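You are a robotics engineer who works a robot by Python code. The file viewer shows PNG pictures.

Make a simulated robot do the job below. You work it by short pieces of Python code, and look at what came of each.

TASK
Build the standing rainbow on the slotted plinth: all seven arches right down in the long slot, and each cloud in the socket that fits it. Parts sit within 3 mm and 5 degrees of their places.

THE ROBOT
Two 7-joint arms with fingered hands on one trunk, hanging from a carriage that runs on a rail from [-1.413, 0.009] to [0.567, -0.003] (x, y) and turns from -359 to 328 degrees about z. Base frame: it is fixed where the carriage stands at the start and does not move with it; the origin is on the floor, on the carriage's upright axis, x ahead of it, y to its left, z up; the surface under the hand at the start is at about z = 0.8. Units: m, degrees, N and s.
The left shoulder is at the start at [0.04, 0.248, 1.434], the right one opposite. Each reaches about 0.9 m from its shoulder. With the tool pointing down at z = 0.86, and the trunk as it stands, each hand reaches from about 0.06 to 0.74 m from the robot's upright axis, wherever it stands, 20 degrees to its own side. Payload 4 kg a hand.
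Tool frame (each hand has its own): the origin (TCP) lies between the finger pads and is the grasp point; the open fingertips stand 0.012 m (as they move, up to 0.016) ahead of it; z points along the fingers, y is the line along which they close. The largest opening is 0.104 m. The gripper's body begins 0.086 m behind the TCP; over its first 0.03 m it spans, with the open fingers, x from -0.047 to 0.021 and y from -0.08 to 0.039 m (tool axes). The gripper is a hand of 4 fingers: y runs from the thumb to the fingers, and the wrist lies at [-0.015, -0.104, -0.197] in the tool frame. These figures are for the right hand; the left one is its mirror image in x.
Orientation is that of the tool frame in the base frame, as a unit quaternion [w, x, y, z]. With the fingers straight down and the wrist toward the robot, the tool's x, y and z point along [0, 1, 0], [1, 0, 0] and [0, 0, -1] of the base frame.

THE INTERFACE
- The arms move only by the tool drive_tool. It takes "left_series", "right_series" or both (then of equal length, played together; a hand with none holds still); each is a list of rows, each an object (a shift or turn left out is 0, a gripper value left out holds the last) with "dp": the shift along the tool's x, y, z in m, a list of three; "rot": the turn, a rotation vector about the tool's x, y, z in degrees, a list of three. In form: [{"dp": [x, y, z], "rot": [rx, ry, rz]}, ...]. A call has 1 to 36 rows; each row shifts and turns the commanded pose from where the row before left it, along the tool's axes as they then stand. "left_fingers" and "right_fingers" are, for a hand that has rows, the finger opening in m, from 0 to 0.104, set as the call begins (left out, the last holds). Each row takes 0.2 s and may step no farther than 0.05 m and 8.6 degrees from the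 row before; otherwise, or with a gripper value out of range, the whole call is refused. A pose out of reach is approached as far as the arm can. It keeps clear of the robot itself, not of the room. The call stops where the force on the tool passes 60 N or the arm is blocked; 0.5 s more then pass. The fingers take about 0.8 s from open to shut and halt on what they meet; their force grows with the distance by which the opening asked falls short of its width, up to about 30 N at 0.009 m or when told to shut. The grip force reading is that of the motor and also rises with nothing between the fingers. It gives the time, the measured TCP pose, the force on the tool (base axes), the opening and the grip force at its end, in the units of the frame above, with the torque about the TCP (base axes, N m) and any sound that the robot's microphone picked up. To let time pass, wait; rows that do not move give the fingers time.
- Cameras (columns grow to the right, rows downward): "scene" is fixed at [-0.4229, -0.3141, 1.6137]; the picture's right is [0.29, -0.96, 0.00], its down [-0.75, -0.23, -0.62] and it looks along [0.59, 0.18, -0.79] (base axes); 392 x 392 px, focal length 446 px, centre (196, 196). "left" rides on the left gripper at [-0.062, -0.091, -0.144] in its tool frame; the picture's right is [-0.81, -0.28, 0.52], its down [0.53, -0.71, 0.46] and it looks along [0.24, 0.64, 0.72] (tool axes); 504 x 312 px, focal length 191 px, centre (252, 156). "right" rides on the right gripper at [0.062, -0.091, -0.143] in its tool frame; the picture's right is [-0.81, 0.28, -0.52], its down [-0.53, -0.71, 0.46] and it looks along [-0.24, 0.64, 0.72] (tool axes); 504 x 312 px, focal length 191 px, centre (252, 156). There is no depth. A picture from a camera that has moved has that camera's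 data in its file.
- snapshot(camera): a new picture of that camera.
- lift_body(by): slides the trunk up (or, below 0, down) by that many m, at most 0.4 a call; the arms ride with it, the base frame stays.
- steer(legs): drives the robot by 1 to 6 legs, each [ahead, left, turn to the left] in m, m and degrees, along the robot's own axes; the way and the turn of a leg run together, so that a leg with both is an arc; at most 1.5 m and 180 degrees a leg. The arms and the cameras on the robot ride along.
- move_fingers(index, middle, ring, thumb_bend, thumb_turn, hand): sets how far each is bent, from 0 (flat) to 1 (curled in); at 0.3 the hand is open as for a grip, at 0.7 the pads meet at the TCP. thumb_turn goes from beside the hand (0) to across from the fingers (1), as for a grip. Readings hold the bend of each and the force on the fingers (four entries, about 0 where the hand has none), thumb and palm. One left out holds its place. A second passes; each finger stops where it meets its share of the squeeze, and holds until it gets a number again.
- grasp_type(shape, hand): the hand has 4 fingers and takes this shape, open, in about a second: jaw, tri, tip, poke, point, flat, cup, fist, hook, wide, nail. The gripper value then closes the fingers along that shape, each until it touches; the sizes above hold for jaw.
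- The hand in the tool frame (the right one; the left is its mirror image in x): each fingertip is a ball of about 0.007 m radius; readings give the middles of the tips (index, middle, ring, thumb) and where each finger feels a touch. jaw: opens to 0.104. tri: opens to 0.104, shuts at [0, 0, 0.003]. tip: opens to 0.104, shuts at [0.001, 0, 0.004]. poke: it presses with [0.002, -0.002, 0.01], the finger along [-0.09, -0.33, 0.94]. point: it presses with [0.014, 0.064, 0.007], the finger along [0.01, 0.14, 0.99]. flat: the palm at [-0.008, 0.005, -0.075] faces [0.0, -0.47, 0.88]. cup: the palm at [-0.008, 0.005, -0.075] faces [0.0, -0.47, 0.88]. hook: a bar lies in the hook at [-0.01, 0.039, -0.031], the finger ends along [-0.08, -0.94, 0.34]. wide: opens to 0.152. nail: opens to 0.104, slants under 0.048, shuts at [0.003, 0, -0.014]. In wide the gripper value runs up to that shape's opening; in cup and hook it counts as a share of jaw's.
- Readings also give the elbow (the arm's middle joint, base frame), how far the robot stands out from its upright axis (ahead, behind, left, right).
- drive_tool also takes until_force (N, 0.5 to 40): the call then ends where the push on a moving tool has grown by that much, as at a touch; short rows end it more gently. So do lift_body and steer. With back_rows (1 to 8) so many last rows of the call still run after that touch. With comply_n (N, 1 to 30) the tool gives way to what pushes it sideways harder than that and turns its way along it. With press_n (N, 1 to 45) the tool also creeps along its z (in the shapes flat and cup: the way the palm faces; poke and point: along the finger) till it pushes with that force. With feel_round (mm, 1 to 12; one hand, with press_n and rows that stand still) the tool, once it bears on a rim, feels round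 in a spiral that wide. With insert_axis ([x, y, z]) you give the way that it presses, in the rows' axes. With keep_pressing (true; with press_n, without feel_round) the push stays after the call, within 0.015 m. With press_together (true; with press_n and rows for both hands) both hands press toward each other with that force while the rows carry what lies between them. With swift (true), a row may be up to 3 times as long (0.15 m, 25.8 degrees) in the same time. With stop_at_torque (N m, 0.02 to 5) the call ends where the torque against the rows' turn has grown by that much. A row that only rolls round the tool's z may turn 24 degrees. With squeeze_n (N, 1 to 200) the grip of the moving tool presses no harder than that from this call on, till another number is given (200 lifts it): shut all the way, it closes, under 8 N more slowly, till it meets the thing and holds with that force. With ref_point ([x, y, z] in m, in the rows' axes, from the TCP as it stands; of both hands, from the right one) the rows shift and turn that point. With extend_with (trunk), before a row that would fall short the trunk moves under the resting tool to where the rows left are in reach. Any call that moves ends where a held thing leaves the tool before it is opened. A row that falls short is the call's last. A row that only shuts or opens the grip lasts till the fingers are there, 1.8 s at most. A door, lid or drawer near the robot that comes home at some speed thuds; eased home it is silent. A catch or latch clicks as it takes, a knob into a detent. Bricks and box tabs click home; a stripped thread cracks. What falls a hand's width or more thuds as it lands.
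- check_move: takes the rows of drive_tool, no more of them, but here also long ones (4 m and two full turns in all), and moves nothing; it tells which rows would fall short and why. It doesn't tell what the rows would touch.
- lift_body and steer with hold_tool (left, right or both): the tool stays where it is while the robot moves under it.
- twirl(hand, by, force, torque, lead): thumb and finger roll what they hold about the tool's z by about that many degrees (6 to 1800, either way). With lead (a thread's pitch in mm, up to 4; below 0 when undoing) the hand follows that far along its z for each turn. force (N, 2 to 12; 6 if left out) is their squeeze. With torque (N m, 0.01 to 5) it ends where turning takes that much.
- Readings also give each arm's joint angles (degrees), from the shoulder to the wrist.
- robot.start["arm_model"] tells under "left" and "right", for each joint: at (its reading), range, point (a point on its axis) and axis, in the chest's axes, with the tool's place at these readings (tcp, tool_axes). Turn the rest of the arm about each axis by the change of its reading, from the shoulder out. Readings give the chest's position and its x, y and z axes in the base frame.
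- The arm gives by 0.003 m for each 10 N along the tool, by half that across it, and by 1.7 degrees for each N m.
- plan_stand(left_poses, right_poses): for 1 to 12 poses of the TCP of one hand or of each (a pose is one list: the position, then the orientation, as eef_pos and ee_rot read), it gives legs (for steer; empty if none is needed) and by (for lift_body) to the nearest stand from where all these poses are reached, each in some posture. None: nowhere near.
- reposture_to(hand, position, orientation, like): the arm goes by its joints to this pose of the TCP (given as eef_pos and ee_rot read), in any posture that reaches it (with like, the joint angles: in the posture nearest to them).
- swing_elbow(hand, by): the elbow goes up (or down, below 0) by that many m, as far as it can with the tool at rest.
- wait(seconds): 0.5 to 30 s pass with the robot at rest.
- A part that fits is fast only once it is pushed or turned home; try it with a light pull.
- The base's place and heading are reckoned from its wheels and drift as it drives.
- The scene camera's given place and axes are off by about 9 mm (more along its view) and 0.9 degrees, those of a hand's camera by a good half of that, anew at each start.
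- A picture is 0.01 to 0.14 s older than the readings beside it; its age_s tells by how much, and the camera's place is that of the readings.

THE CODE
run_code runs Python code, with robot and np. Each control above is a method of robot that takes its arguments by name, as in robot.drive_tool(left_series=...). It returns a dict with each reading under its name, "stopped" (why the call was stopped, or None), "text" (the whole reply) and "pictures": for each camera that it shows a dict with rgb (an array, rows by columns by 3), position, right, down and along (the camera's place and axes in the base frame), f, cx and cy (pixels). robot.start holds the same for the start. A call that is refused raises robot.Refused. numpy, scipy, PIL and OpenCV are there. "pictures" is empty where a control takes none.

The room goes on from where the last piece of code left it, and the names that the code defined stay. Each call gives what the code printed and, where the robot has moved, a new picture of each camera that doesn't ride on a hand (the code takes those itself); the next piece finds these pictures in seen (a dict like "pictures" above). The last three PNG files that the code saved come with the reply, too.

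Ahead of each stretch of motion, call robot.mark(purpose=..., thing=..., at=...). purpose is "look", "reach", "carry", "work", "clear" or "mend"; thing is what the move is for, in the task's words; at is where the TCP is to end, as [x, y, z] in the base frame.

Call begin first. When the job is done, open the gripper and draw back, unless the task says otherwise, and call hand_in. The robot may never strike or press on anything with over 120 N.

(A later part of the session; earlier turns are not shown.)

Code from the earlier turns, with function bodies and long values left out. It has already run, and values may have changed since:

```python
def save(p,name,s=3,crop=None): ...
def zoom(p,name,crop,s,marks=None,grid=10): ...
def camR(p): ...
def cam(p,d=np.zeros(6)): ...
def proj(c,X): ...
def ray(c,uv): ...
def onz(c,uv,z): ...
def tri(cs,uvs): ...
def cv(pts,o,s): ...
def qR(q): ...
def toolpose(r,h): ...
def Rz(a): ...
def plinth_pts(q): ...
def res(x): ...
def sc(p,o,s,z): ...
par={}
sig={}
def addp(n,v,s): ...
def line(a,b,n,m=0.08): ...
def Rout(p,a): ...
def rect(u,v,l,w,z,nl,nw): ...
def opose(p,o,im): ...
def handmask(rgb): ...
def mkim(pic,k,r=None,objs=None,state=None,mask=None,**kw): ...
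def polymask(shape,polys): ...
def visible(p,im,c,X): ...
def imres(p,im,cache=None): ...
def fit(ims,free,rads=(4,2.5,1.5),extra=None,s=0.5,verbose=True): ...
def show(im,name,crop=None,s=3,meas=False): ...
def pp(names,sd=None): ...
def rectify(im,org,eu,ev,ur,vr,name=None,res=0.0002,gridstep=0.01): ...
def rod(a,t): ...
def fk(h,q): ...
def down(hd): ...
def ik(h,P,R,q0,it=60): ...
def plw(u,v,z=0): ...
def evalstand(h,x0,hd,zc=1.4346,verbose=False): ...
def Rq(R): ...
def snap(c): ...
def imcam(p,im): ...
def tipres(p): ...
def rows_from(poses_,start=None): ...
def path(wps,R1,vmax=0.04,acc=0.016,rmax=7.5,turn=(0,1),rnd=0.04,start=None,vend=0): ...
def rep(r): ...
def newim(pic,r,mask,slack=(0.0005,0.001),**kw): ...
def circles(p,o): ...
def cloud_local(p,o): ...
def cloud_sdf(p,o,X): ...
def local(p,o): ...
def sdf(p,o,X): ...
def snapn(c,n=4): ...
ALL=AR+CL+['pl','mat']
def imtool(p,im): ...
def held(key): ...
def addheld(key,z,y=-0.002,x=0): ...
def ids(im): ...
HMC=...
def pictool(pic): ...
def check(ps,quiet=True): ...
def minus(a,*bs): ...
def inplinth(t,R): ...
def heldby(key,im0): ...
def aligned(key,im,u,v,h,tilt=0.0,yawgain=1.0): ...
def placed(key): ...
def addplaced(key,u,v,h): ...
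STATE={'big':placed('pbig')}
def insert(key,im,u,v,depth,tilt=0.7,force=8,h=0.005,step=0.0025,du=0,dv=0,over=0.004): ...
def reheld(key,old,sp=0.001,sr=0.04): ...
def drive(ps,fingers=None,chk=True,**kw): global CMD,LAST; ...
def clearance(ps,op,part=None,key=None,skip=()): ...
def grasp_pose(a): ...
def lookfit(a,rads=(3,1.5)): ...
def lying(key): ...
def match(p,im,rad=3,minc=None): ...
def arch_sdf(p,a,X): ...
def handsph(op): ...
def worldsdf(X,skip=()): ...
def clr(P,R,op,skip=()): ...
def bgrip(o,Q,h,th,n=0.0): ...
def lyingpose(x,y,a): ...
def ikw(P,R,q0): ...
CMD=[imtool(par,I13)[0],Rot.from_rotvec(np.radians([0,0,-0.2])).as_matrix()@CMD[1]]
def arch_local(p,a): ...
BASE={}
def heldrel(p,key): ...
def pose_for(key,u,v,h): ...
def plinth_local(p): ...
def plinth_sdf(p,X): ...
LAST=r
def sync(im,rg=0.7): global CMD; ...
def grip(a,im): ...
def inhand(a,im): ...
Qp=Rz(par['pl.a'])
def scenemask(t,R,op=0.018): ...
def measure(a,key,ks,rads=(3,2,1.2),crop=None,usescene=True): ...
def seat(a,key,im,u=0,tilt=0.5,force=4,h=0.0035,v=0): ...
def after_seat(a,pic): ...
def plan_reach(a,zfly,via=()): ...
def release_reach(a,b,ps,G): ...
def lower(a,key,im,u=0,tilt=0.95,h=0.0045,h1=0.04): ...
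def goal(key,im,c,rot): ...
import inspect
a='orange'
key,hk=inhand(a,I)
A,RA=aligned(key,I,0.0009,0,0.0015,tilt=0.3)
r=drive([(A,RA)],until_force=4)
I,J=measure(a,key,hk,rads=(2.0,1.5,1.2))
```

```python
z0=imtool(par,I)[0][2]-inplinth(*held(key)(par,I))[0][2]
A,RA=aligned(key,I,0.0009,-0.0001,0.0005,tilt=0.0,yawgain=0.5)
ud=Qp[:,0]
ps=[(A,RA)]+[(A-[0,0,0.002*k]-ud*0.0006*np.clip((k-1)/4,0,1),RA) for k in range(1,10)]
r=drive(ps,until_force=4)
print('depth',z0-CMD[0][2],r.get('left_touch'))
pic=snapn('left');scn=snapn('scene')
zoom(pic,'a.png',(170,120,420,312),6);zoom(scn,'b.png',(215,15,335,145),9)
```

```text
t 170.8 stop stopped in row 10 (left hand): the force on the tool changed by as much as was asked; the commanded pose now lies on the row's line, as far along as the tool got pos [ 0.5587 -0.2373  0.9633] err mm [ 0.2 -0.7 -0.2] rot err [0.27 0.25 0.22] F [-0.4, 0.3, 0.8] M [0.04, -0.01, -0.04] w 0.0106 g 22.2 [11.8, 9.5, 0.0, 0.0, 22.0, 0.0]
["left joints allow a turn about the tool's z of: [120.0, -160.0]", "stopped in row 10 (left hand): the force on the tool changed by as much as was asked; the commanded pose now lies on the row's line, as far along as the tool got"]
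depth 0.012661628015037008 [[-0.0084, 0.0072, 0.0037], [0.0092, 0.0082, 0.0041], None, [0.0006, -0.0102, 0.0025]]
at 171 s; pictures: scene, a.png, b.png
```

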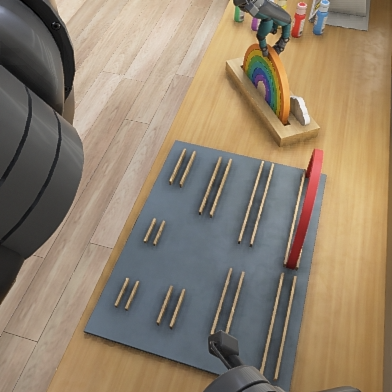

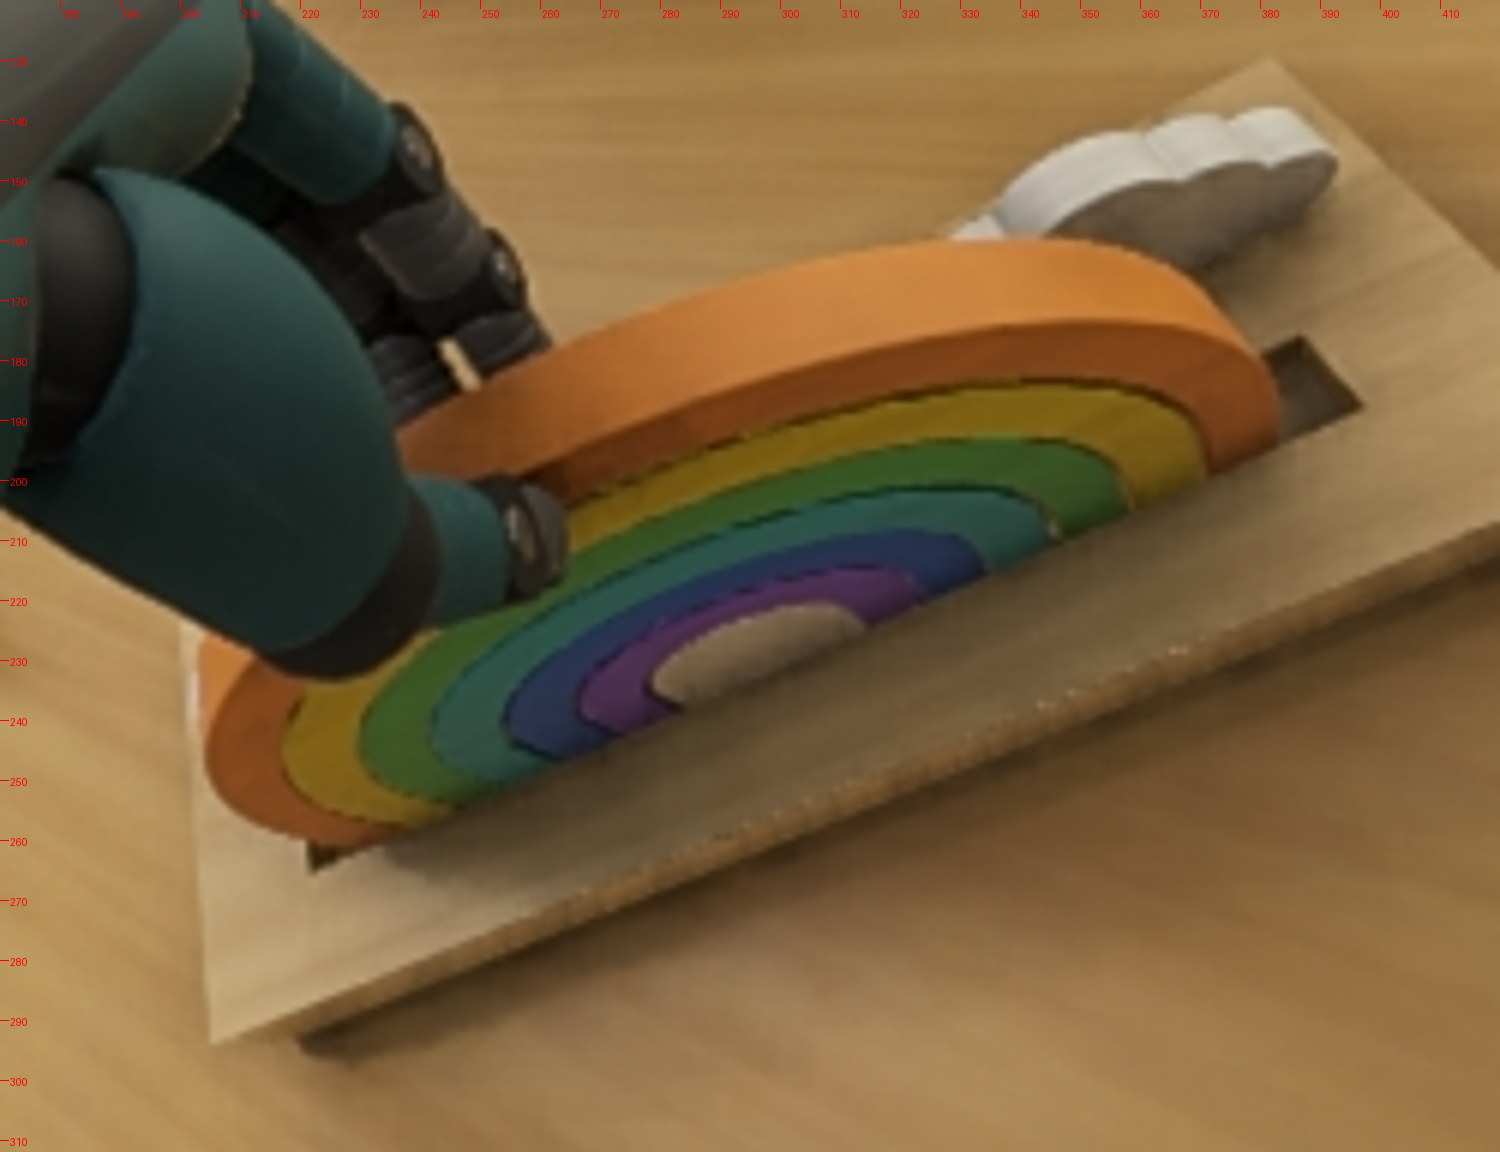

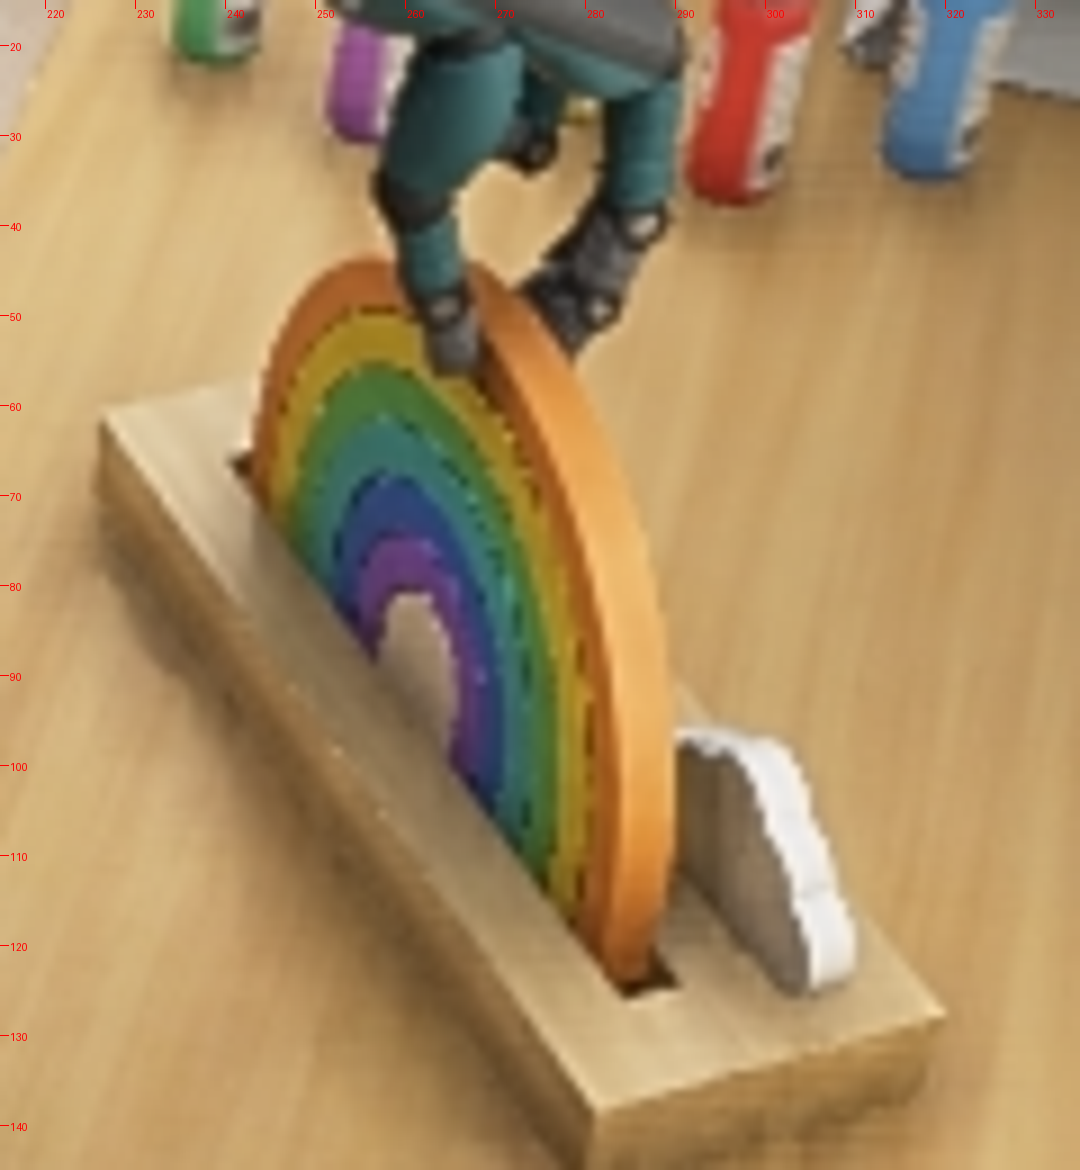

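```python
Ix=after_seat('orange',pic)
show(Ix,'a.png',(170,120,420,312),6)
print(grasp_pose('red'))
ps,G=plan_reach('red',1.04)
print(np.round([p for p,R in ps],3))
```

```text
fit [(511, 0.41)]
porange.u=0.0002(0.3)  porange.v=-0.0002(0.3)  porange.h=-0.0122(0.3)  porange.rx=0.0040(2.7)  porange.ry=-0.0000(9.5)  porange.rz=0.0001(1.5)
tool-cmd [ 0.0014 -0.0001  0.0002] [0.1573 0.3503 0.259 ]
(array([ 0.1945, -0.3886,  0.9649]), array([[ 0.9996, -0.0293,  0.    ],
       [-0.0293, -0.9996,  0.    ],
       [ 0.    ,  0.    , -1.    ]]))
16 ['11h:orange', '11h:orange', '23h:orange', '46h:orange', '63h:orange', '76h:orange', '93h:orange', '116h:orange', '118h:red', '94h:red', '76h:red', '65h:red', '55h:red', '38h:red', '23h:red', '18h:red'] True
[[ 0.559 -0.237  0.97 ]
 [ 0.559 -0.237  0.987]
 [ 0.554 -0.239  1.015]
 [ 0.529 -0.249  1.037]
 [ 0.494 -0.264  1.04 ]
 [ 0.459 -0.278  1.04 ]
 [ 0.424 -0.293  1.04 ]
 [ 0.389 -0.308  1.04 ]
 [ 0.354 -0.322  1.04 ]
 [ 0.319 -0.337  1.04 ]
 [ 0.284 -0.352  1.04 ]
 [ 0.249 -0.366  1.04 ]
 [ 0.216 -0.38   1.033]
 [ 0.198 -0.388  1.014]
 [ 0.195 -0.389  0.997]
 [ 0.194 -0.389  0.991]]
at 171 s; pictures: scene, a.png
```

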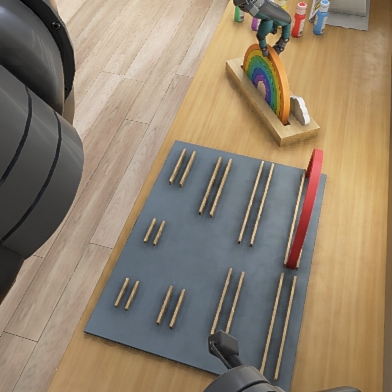

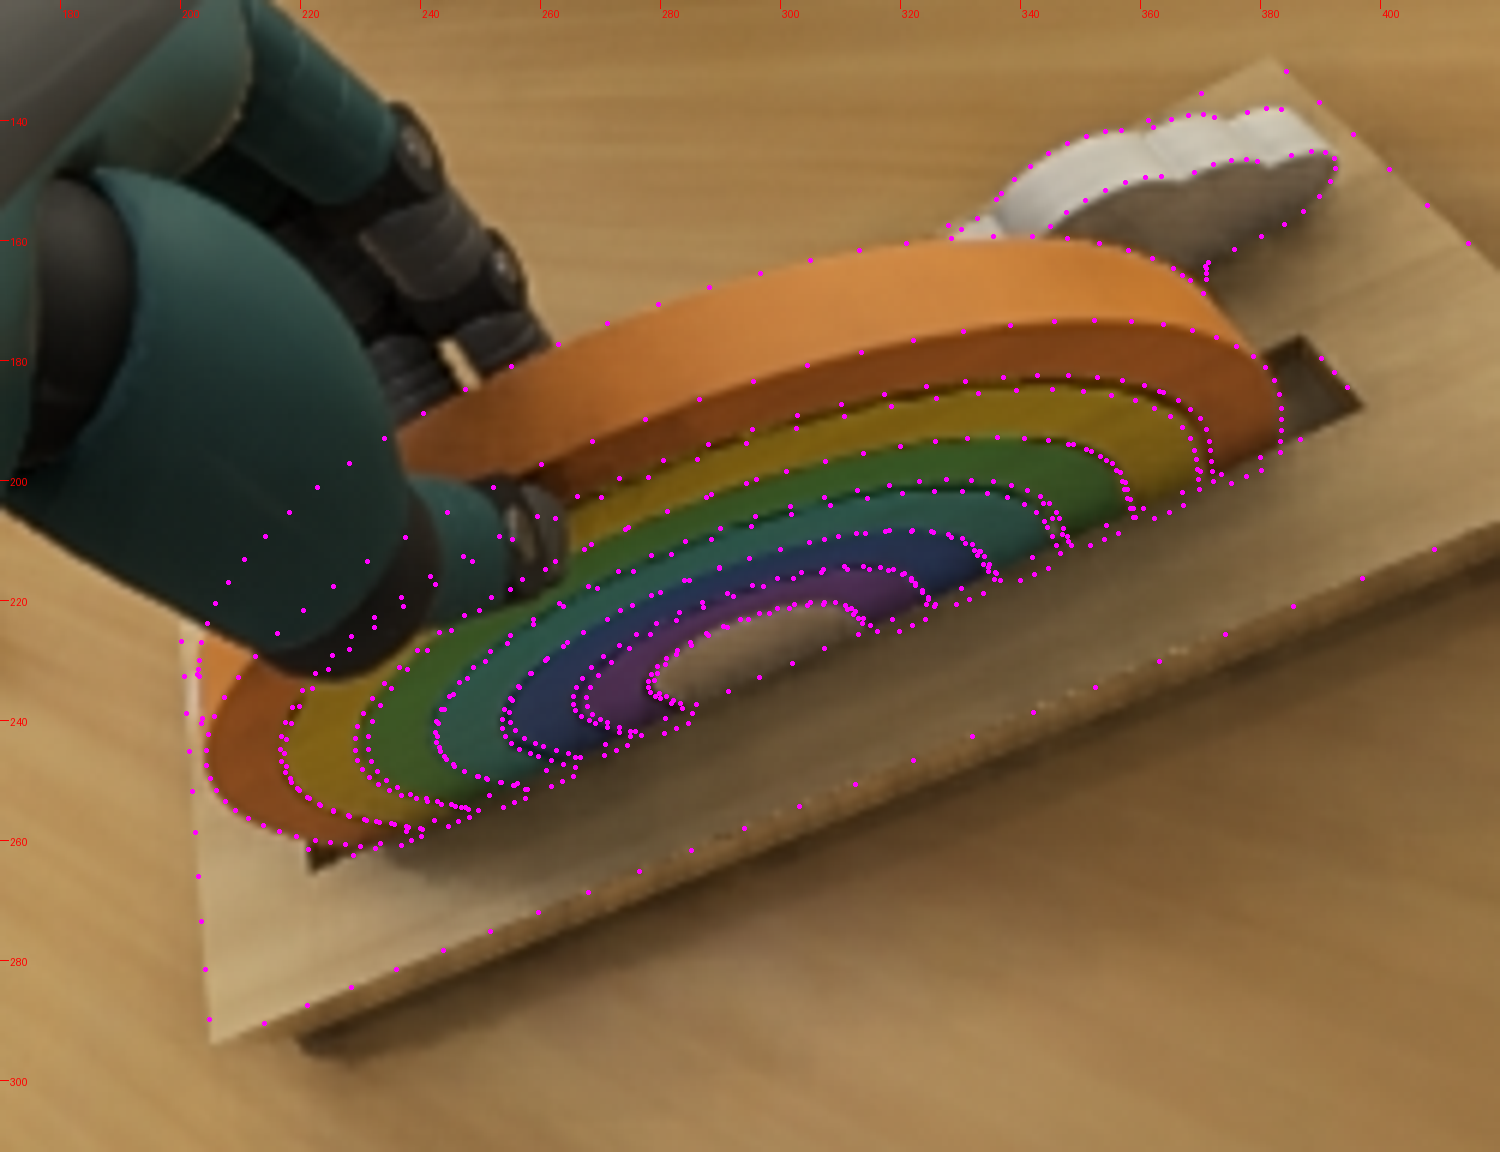

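```python
Ih=release_reach('orange','red',ps,G)
```

```text
t 172.1 stop None pos [ 0.5584 -0.2373  0.963 ] err mm [-0.8 -0.7 -0.7] rot err [0.23 0.36 0.22] F [0.9, 0.0, 0.5] M [0.0, 0.03, 0.0] w 0.0396 g 0.1 [0.0, 0.0, 0.1, 0.0, 0.0, 0.0]
["left joints allow a turn about the tool's z of: [120.0, -160.0]"]
t 175.6 stop None pos [ 0.195  -0.3904  0.991 ] err mm [ 0.5 -1.3  0.1] rot err [ 0.11 -0.12  0.19] F [0.1, -0.1, 0.1] M [0.03, 0.02, 0.01] w 0.0397 g 0.1 [0.0, 0.1, 0.0, 0.0, 0.1, 0.0]
["left joints allow a turn about the tool's z of: [200.0, -100.0]"]
fit [(138, 0.37)]
tool-cmd mm [ 1.4 -0.3  0.4] [-0.1  -0.08  0.16] pic-cmd [ 1.4 -0.2  0.5]
at 176 s; pictures: scene, a.png
```

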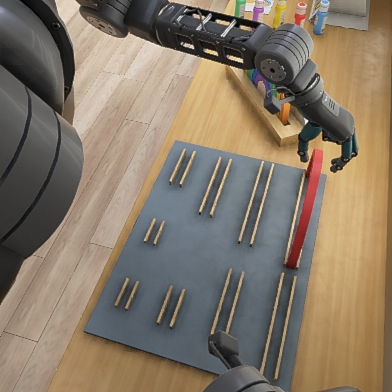

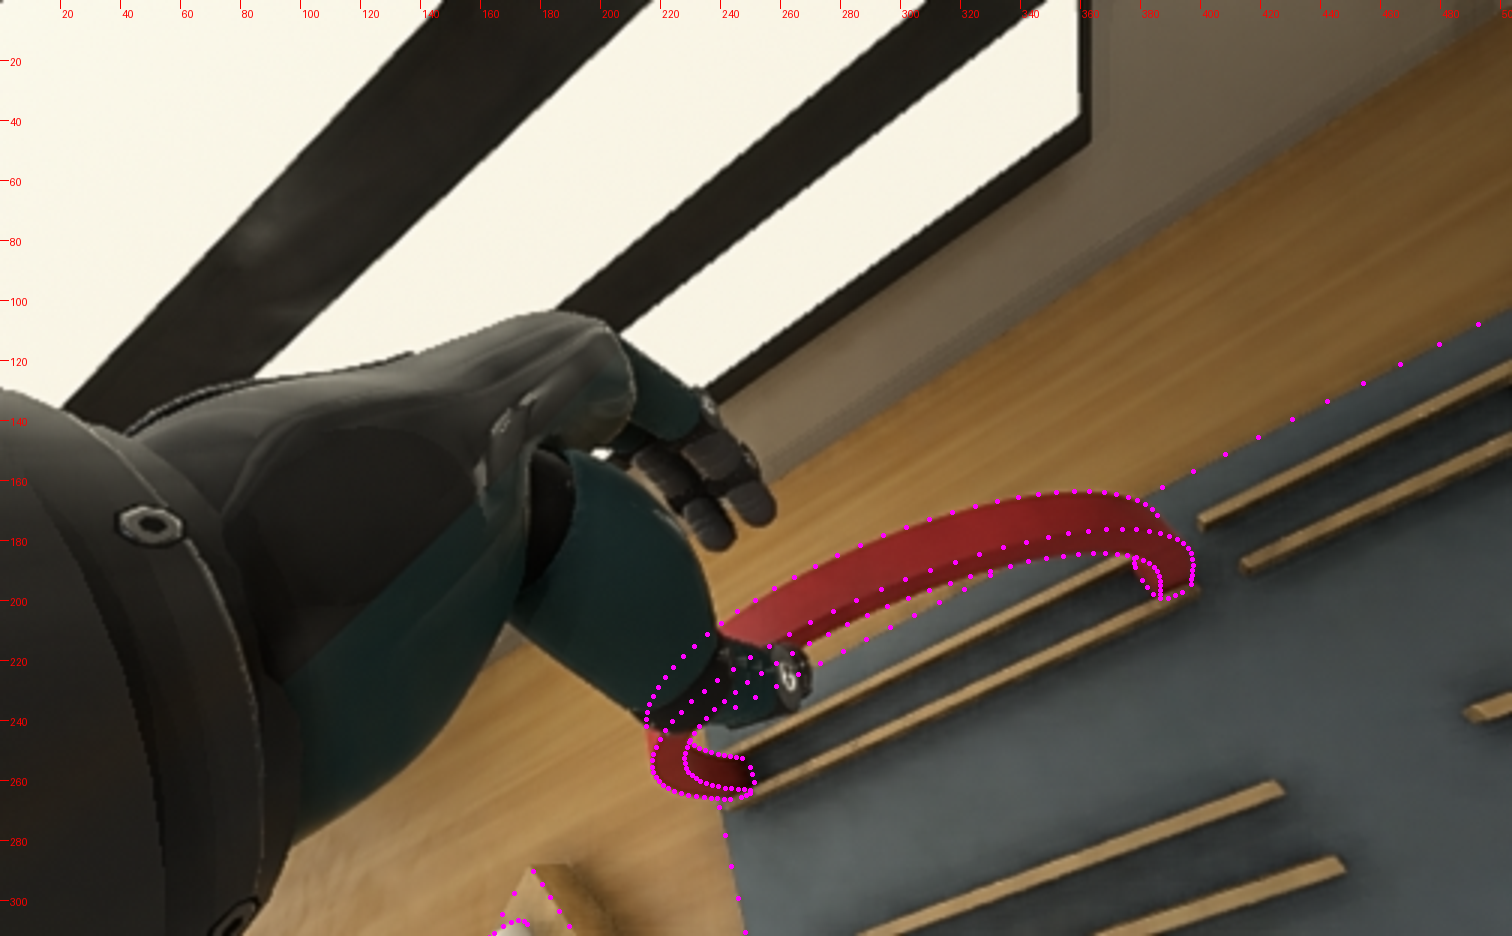

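```python
pic=grip('red',Ih)
I=newim(pic,LAST,HMC,slack=(0.0012,0.002),objs=ALL,state=STATE,minc=4)
zoom(pic,'a.png',(170,80,420,312),5)
```

```text
t 176.5 stop None pos [ 0.1918 -0.3909  0.964 ] err mm [-2.7 -1.8 -0.9] rot err [ 0.11 -0.12  0.19] F [0.1, 0.1, 0.7] M [0.0, 0.05, 0.01] w 0.0397 g 0.1 [0.0, 0.0, 0.0, 0.0, 0.0, 0.1]
["left joints allow a turn about the tool's z of: [190.0, -100.0]"]
t 178.0 stop None pos [ 0.1934 -0.3906  0.9659] err mm [-1.1 -1.5  1. ] rot err [ 0.11 -0.12  0.31] F [0.5, -0.8, 0.6] M [0.01, 0.0, 0.0] w 0.0108 g 21.7 [3.9, 1.7, 0.0, 0.1, 5.4, 0.0]
["left joints allow a turn about the tool's z of: [190.0, -100.0]"]
[[-0.0094, 0.0113, 0.0042], [0.0092, 0.0126, 0.0045], [0.0252, -0.0068, -0.056], [-0.0003, -0.0179, 0.0033]] [[-0.009, 0.0064, 0.0046], [0.0087, 0.0062, 0.0034], None, [0.0006, -0.0123, 0.0027]]
at 178 s; pictures: scene, a.png
```

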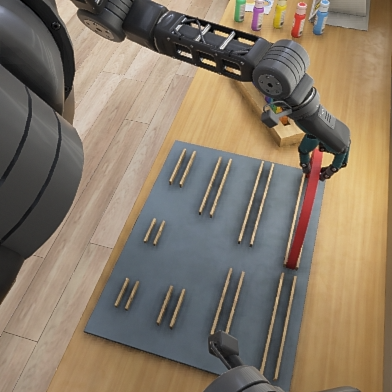

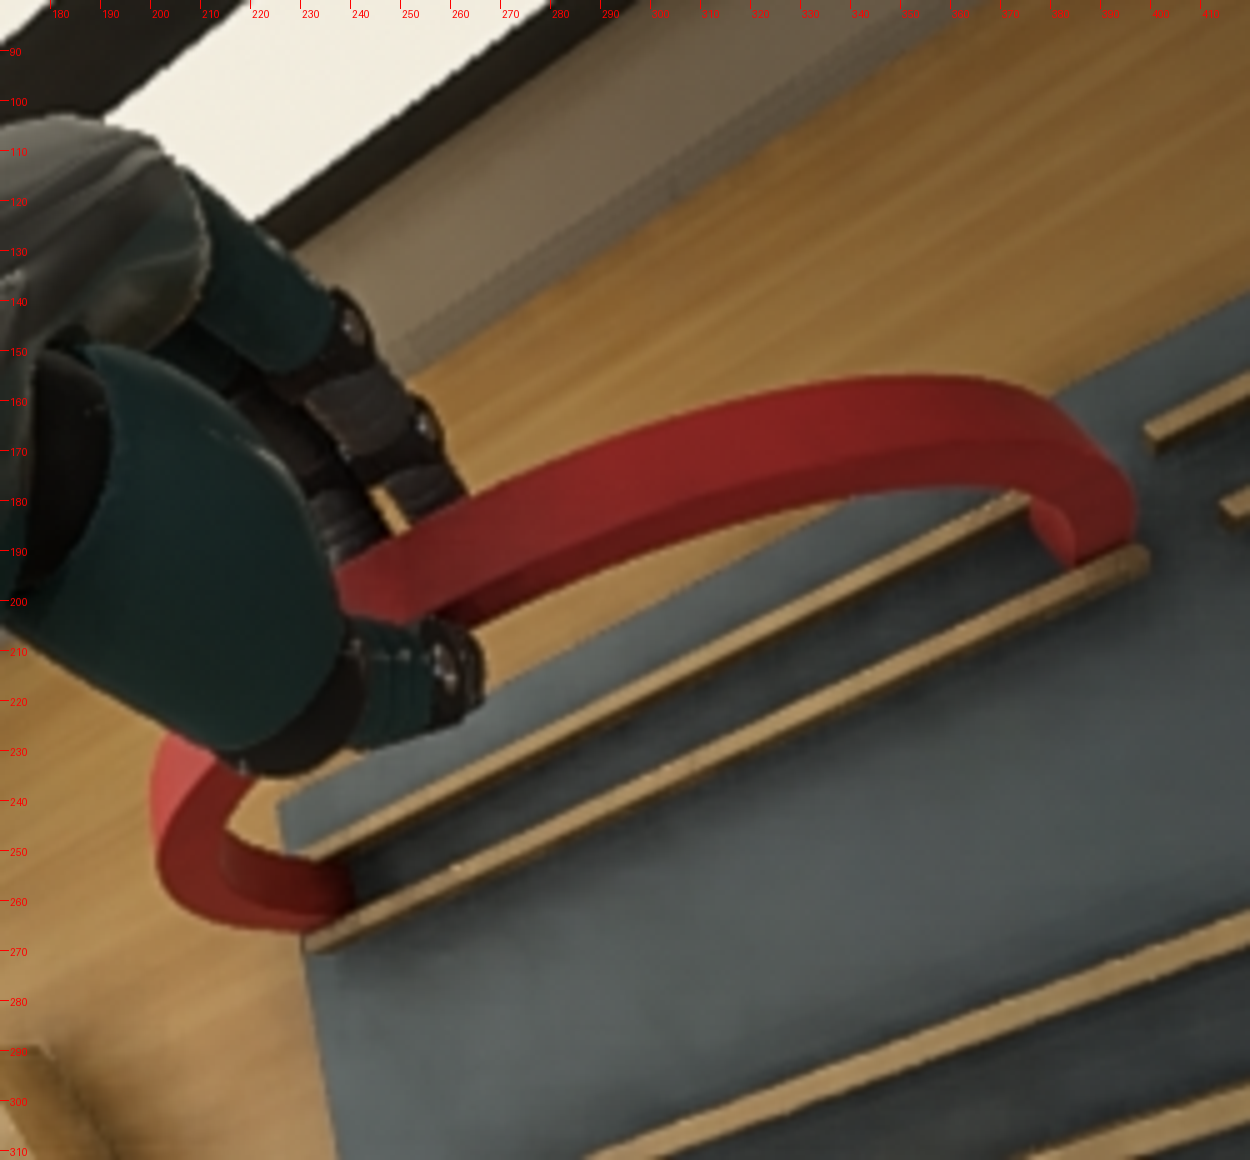

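```python
a='red'
key,hk=inhand(a,I)
sig[key+'.ry']=(0,0.03);sig[key+'.x']=(sig[key+'.x'][0],0.001)
H,RH=pose_for(key,0.0,0,0.059)
ps=path([CMD[0]+[0,0,0.2],(H[0],H[1],1.158),H],RH,turn=(0.3,0.8),rnd=[0.11,0.048],acc=0.012)
print(H,len(ps),clearance(ps,0.018,a,key),check(ps))
print(np.round([p for p,R in ps],3))
print([round(float(np.linalg.norm(p+R@[0.015,-0.104,-0.197]-np.array([0.137,0.155,1.435]))),3) for p,R in ps])
```

```text
fit [(149, 0.28)]
in hand [ 0.0009 -0.0018  0.1576] [-0.2033 -0.1271  0.1943] tool-cmd [-0.0013 -0.0018  0.    ] [ 0.1995 -0.133   0.1943]
[ 0.5589 -0.2394  1.0507] 20 ['2mat', '12mat', '33mat', '65mat', '99pl', '111big', '119big', '121orange', '92orange', '65orange', '47orange', '36orange', '35orange', '35orange', '43orange', '53orange', '35orange', '19orange', '11orange', '9orange'] True
[[ 0.194 -0.389  0.972]
 [ 0.194 -0.389  0.989]
 [ 0.194 -0.389  1.018]
 [ 0.194 -0.389  1.055]
 [ 0.198 -0.387  1.094]
 [ 0.213 -0.382  1.128]
 [ 0.24  -0.37   1.152]
 [ 0.274 -0.356  1.162]
 [ 0.31  -0.342  1.163]
 [ 0.345 -0.327  1.162]
 [ 0.381 -0.313  1.161]
 [ 0.416 -0.298  1.161]
 [ 0.452 -0.283  1.16 ]
 [ 0.487 -0.269  1.159]
 [ 0.522 -0.254  1.158]
 [ 0.552 -0.242  1.14 ]
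 [ 0.559 -0.239  1.104]
 [ 0.559 -0.239  1.075]
 [ 0.559 -0.239  1.057]
 [ 0.559 -0.239  1.051]]
[0.52, 0.512, 0.498, 0.483, 0.469, 0.456, 0.447, 0.439, 0.435, 0.434, 0.435, 0.439, 0.446, 0.456, 0.469, 0.486, 0.498, 0.506, 0.512, 0.514]
at 178 s; pictures: scene
```

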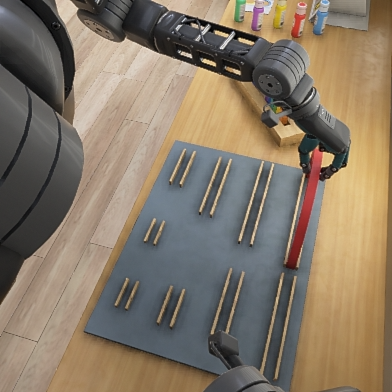

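```python
r=robot.wait(seconds=0.5)
print(r['left_finger forces'],r['left_fingertips'],r.get('left_touch'),r['left_force'],r['left_gripper_width'])
LAST=r
```

```text
[14.3, 9.3, 0.0, 0.1, 23.6, 0.0] [[-0.0112, 0.0092, 0.0052], [0.011, 0.0114, 0.0034], [0.0258, -0.0067, -0.061], [-0.0011, -0.0155, 0.0031]] [[-0.0103, 0.0063, 0.0047], [0.0095, 0.0059, 0.0027], None, [-0.0011, -0.0124, 0.0031]] [1.1, 0.2, 0.9] 0.0081
at 179 s; pictures: scene
```

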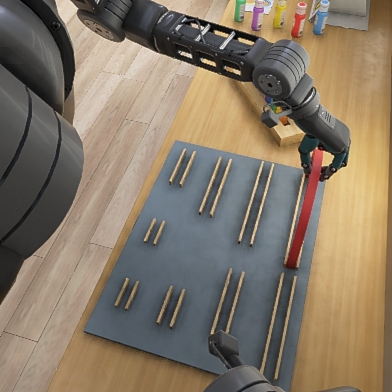

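```python
robot.mark(purpose='carry',thing=a+' arch',at=pose_for(key,0.0,0,-0.0135)[0].tolist())
r=drive(ps)
print(r['left_fingertips'],r.get('left_touch'))
pic=snapn('left');zoom(pic,'c.png',(170,100,420,312),5)
```

```text
t 182.9 stop None pos [ 0.5585 -0.2405  1.0499] err mm [-0.4 -1.1 -0.8] rot err [ 0.16 -0.13 -0.27] F [0.8, -0.7, -1.2] M [0.0, -0.03, 0.04] w 0.0069 g 22.3 [14.1, 7.9, 0.0, 0.0, 21.5, 0.0]
["left joints allow a turn about the tool's z of: [180.0, -200.0]"]
[[-0.0054, 0.0102, 0.0047], [0.0074, 0.0094, 0.0023], [0.0248, -0.0037, -0.066], [-0.0006, -0.0168, 0.0043]] [[-0.006, 0.0065, 0.0051], [0.0074, 0.0054, 0.0034], None, [-0.0015, -0.0122, 0.0041]]
at 183 s; pictures: scene, c.png
```

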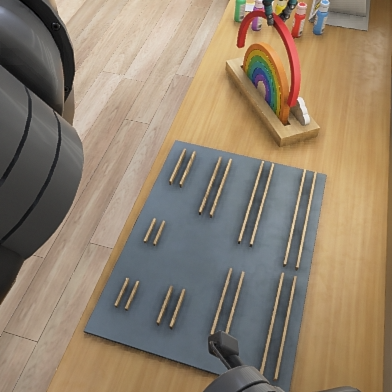

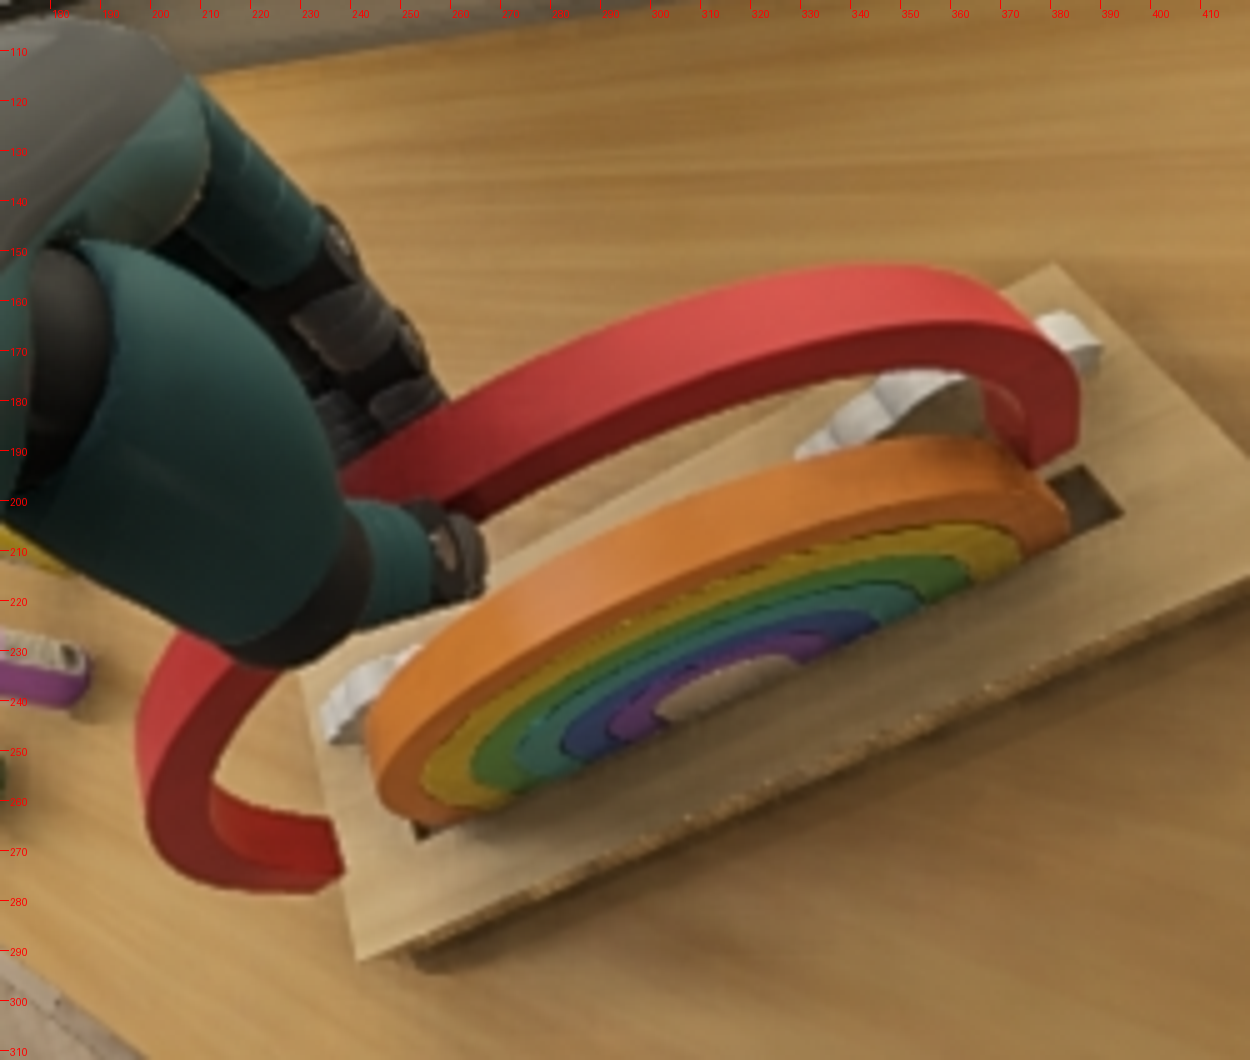

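```python
I,J=measure(a,key,hk,rads=(4,3,2,1.2))
```

```text
fit [(651, 0.47), (683, 0.43)]
hred.x=0.0006(0.7)  hred.y=-0.0011(0.2)  hred.z=0.1573(0.3)  hred.rx=-0.0007(2.2)  hred.ry=-0.0091(5.3)  hred.rz=-0.0326(1.3)  i60.0=-0.0006(0.4)  i60.1=0.0001(0.4)  i60.2=0.0011(0.3)  i60.3=-0.0009(0.9)  i60.4=0.0011(1.1)  i60.5=0.0011(1.0)  porange.u=0.0003(0.3)  porange.v=-0.0007(0.3)  porange.h=-0.0133(0.4)  porange.rx=0.0000(2.8)  porange.ry=0.0009(9.6)  porange.rz=0.0024(1.4)
centre [-0.0016 -0.0006  0.0583] rot [0.039  0.336  1.7438] feet [array([-127.2,   -4.5,   59. ]), array([124. ,   3.2,  57.5])]
tool-cmd [-0.0002 -0.0003 -0.0011] [ 0.1777 -0.0865 -0.1276]
at 183 s; pictures: a.png, b.png
```

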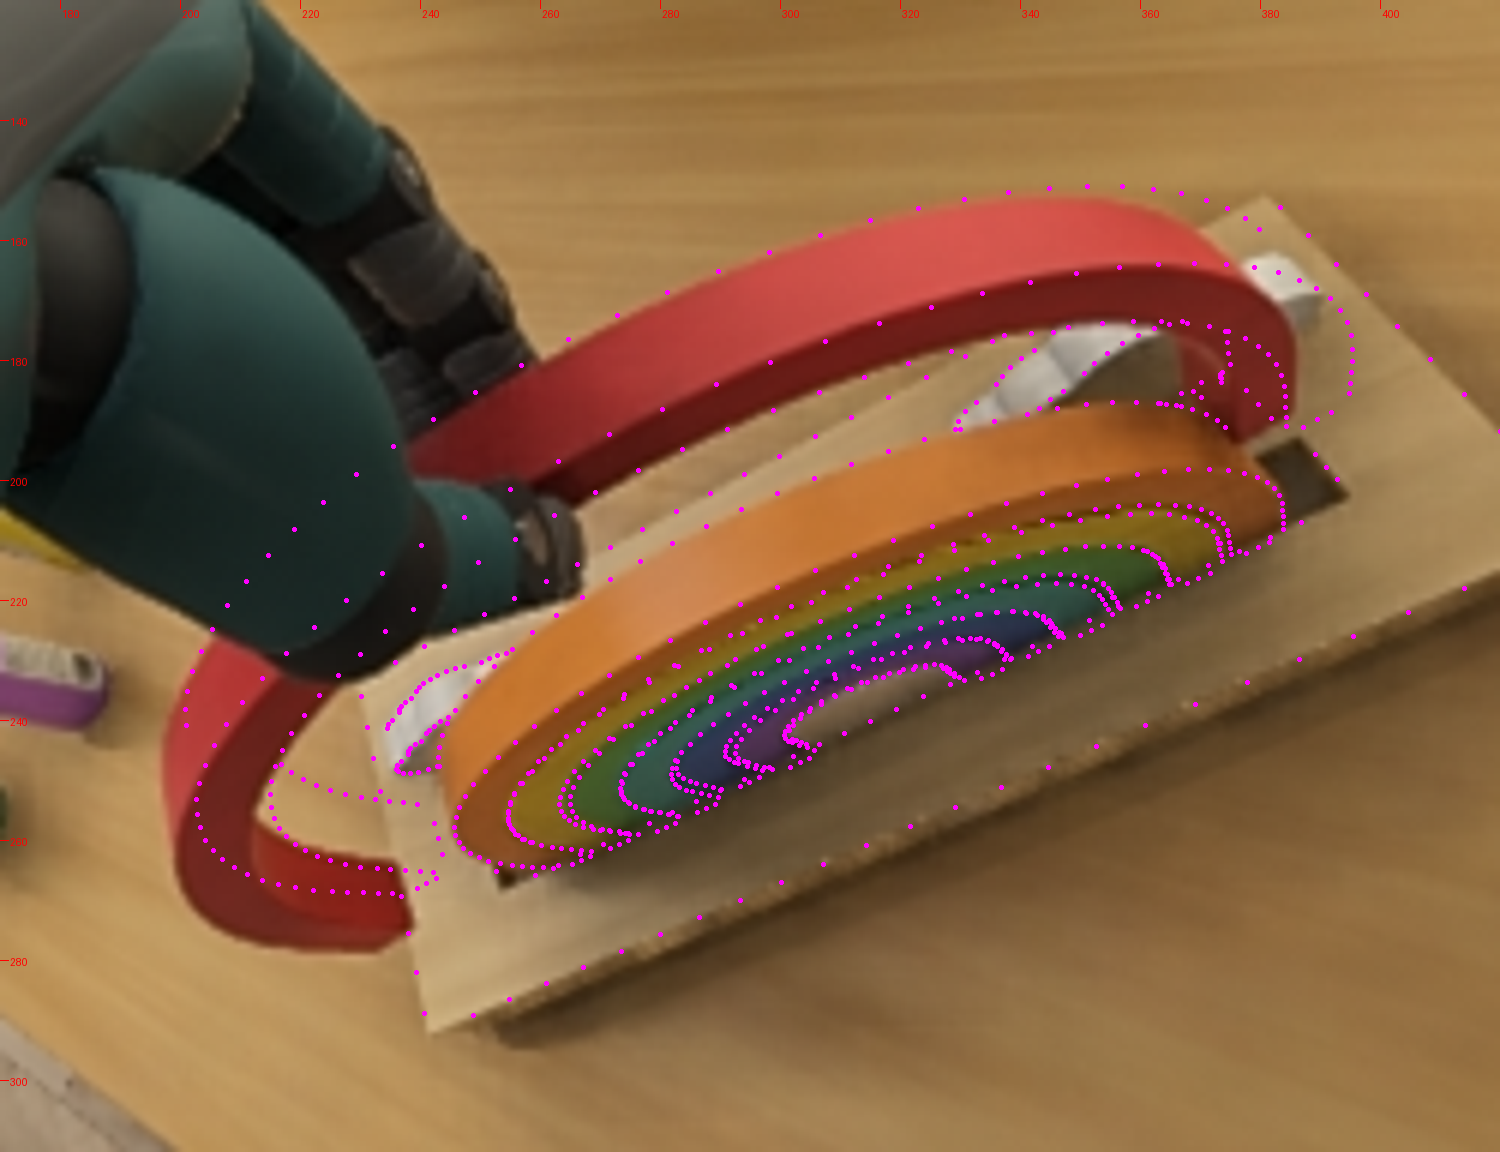

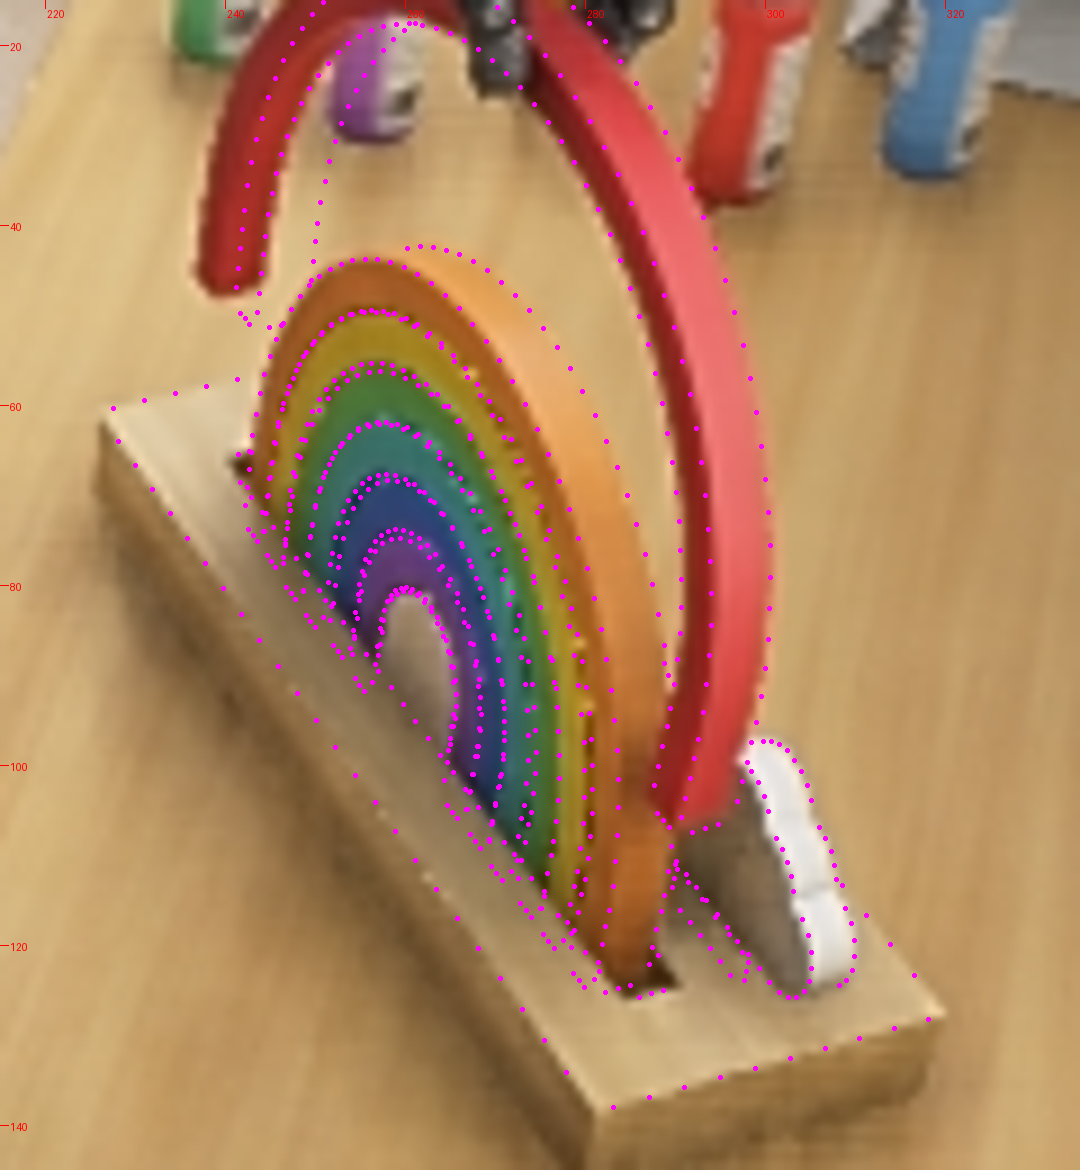

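```python
key2='hred2';hk2=reheld(key2,key,sp=0.004,sr=0.08);BASE[key2]=BASE[key]
par[key2+'.ry']=0.07;par[key2+'.x']=0.011;par[key2+'.rz']=-0.06;par[key2+'.y']=-0.003
sig[key2+'.x']=(0.008,0.008)
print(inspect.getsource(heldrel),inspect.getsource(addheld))
```

```text
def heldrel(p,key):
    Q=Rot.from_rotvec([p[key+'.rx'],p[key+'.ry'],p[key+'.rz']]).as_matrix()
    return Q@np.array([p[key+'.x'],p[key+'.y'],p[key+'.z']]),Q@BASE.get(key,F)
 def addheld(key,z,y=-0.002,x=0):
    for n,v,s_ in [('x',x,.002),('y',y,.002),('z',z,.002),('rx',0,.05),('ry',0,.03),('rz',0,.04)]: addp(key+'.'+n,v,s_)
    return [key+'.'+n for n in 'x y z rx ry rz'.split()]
at 183 s; pictures: none, as the robot has not moved
```

```python
addp(key2+'.x',0.0009,0.003);par[key2+'.ry']=0.07;par[key2+'.rz']=-0.07;par[key2+'.y']=-0.002
I,J=measure(a,key2,hk2,rads=(6,4,3,2,1.2))
```

```text
fit [(733, 0.4), (713, 0.39)]
hred2.x=0.0002(0.5)  hred2.y=-0.0019(0.2)  hred2.z=0.1578(0.2)  hred2.rx=0.0149(1.5)  hred2.ry=0.0534(4.0)  hred2.rz=-0.0964(0.8)  i61.0=-0.0006(0.4)  i61.1=0.0004(0.3)  i61.2=0.0012(0.3)  i61.3=-0.0002(0.9)  i61.4=0.0011(1.0)  i61.5=0.0006(0.9)  porange.u=0.0001(0.3)  porange.v=-0.0008(0.3)  porange.h=-0.0131(0.4)  porange.rx=-0.0022(2.7)  porange.ry=-0.0001(9.6)  porange.rz=0.0022(1.4)
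centre [0.0076 0.003  0.0579] rot [ 0.8899 -3.2288  5.3854] feet [array([-117.3,   -8.7,   50.8]), array([132.5,  14.8,  65.1])]
tool-cmd [-0.0002 -0.0001 -0.0012] [ 0.1284 -0.0883 -0.1291]
at 183 s; pictures: a.png, b.png
```

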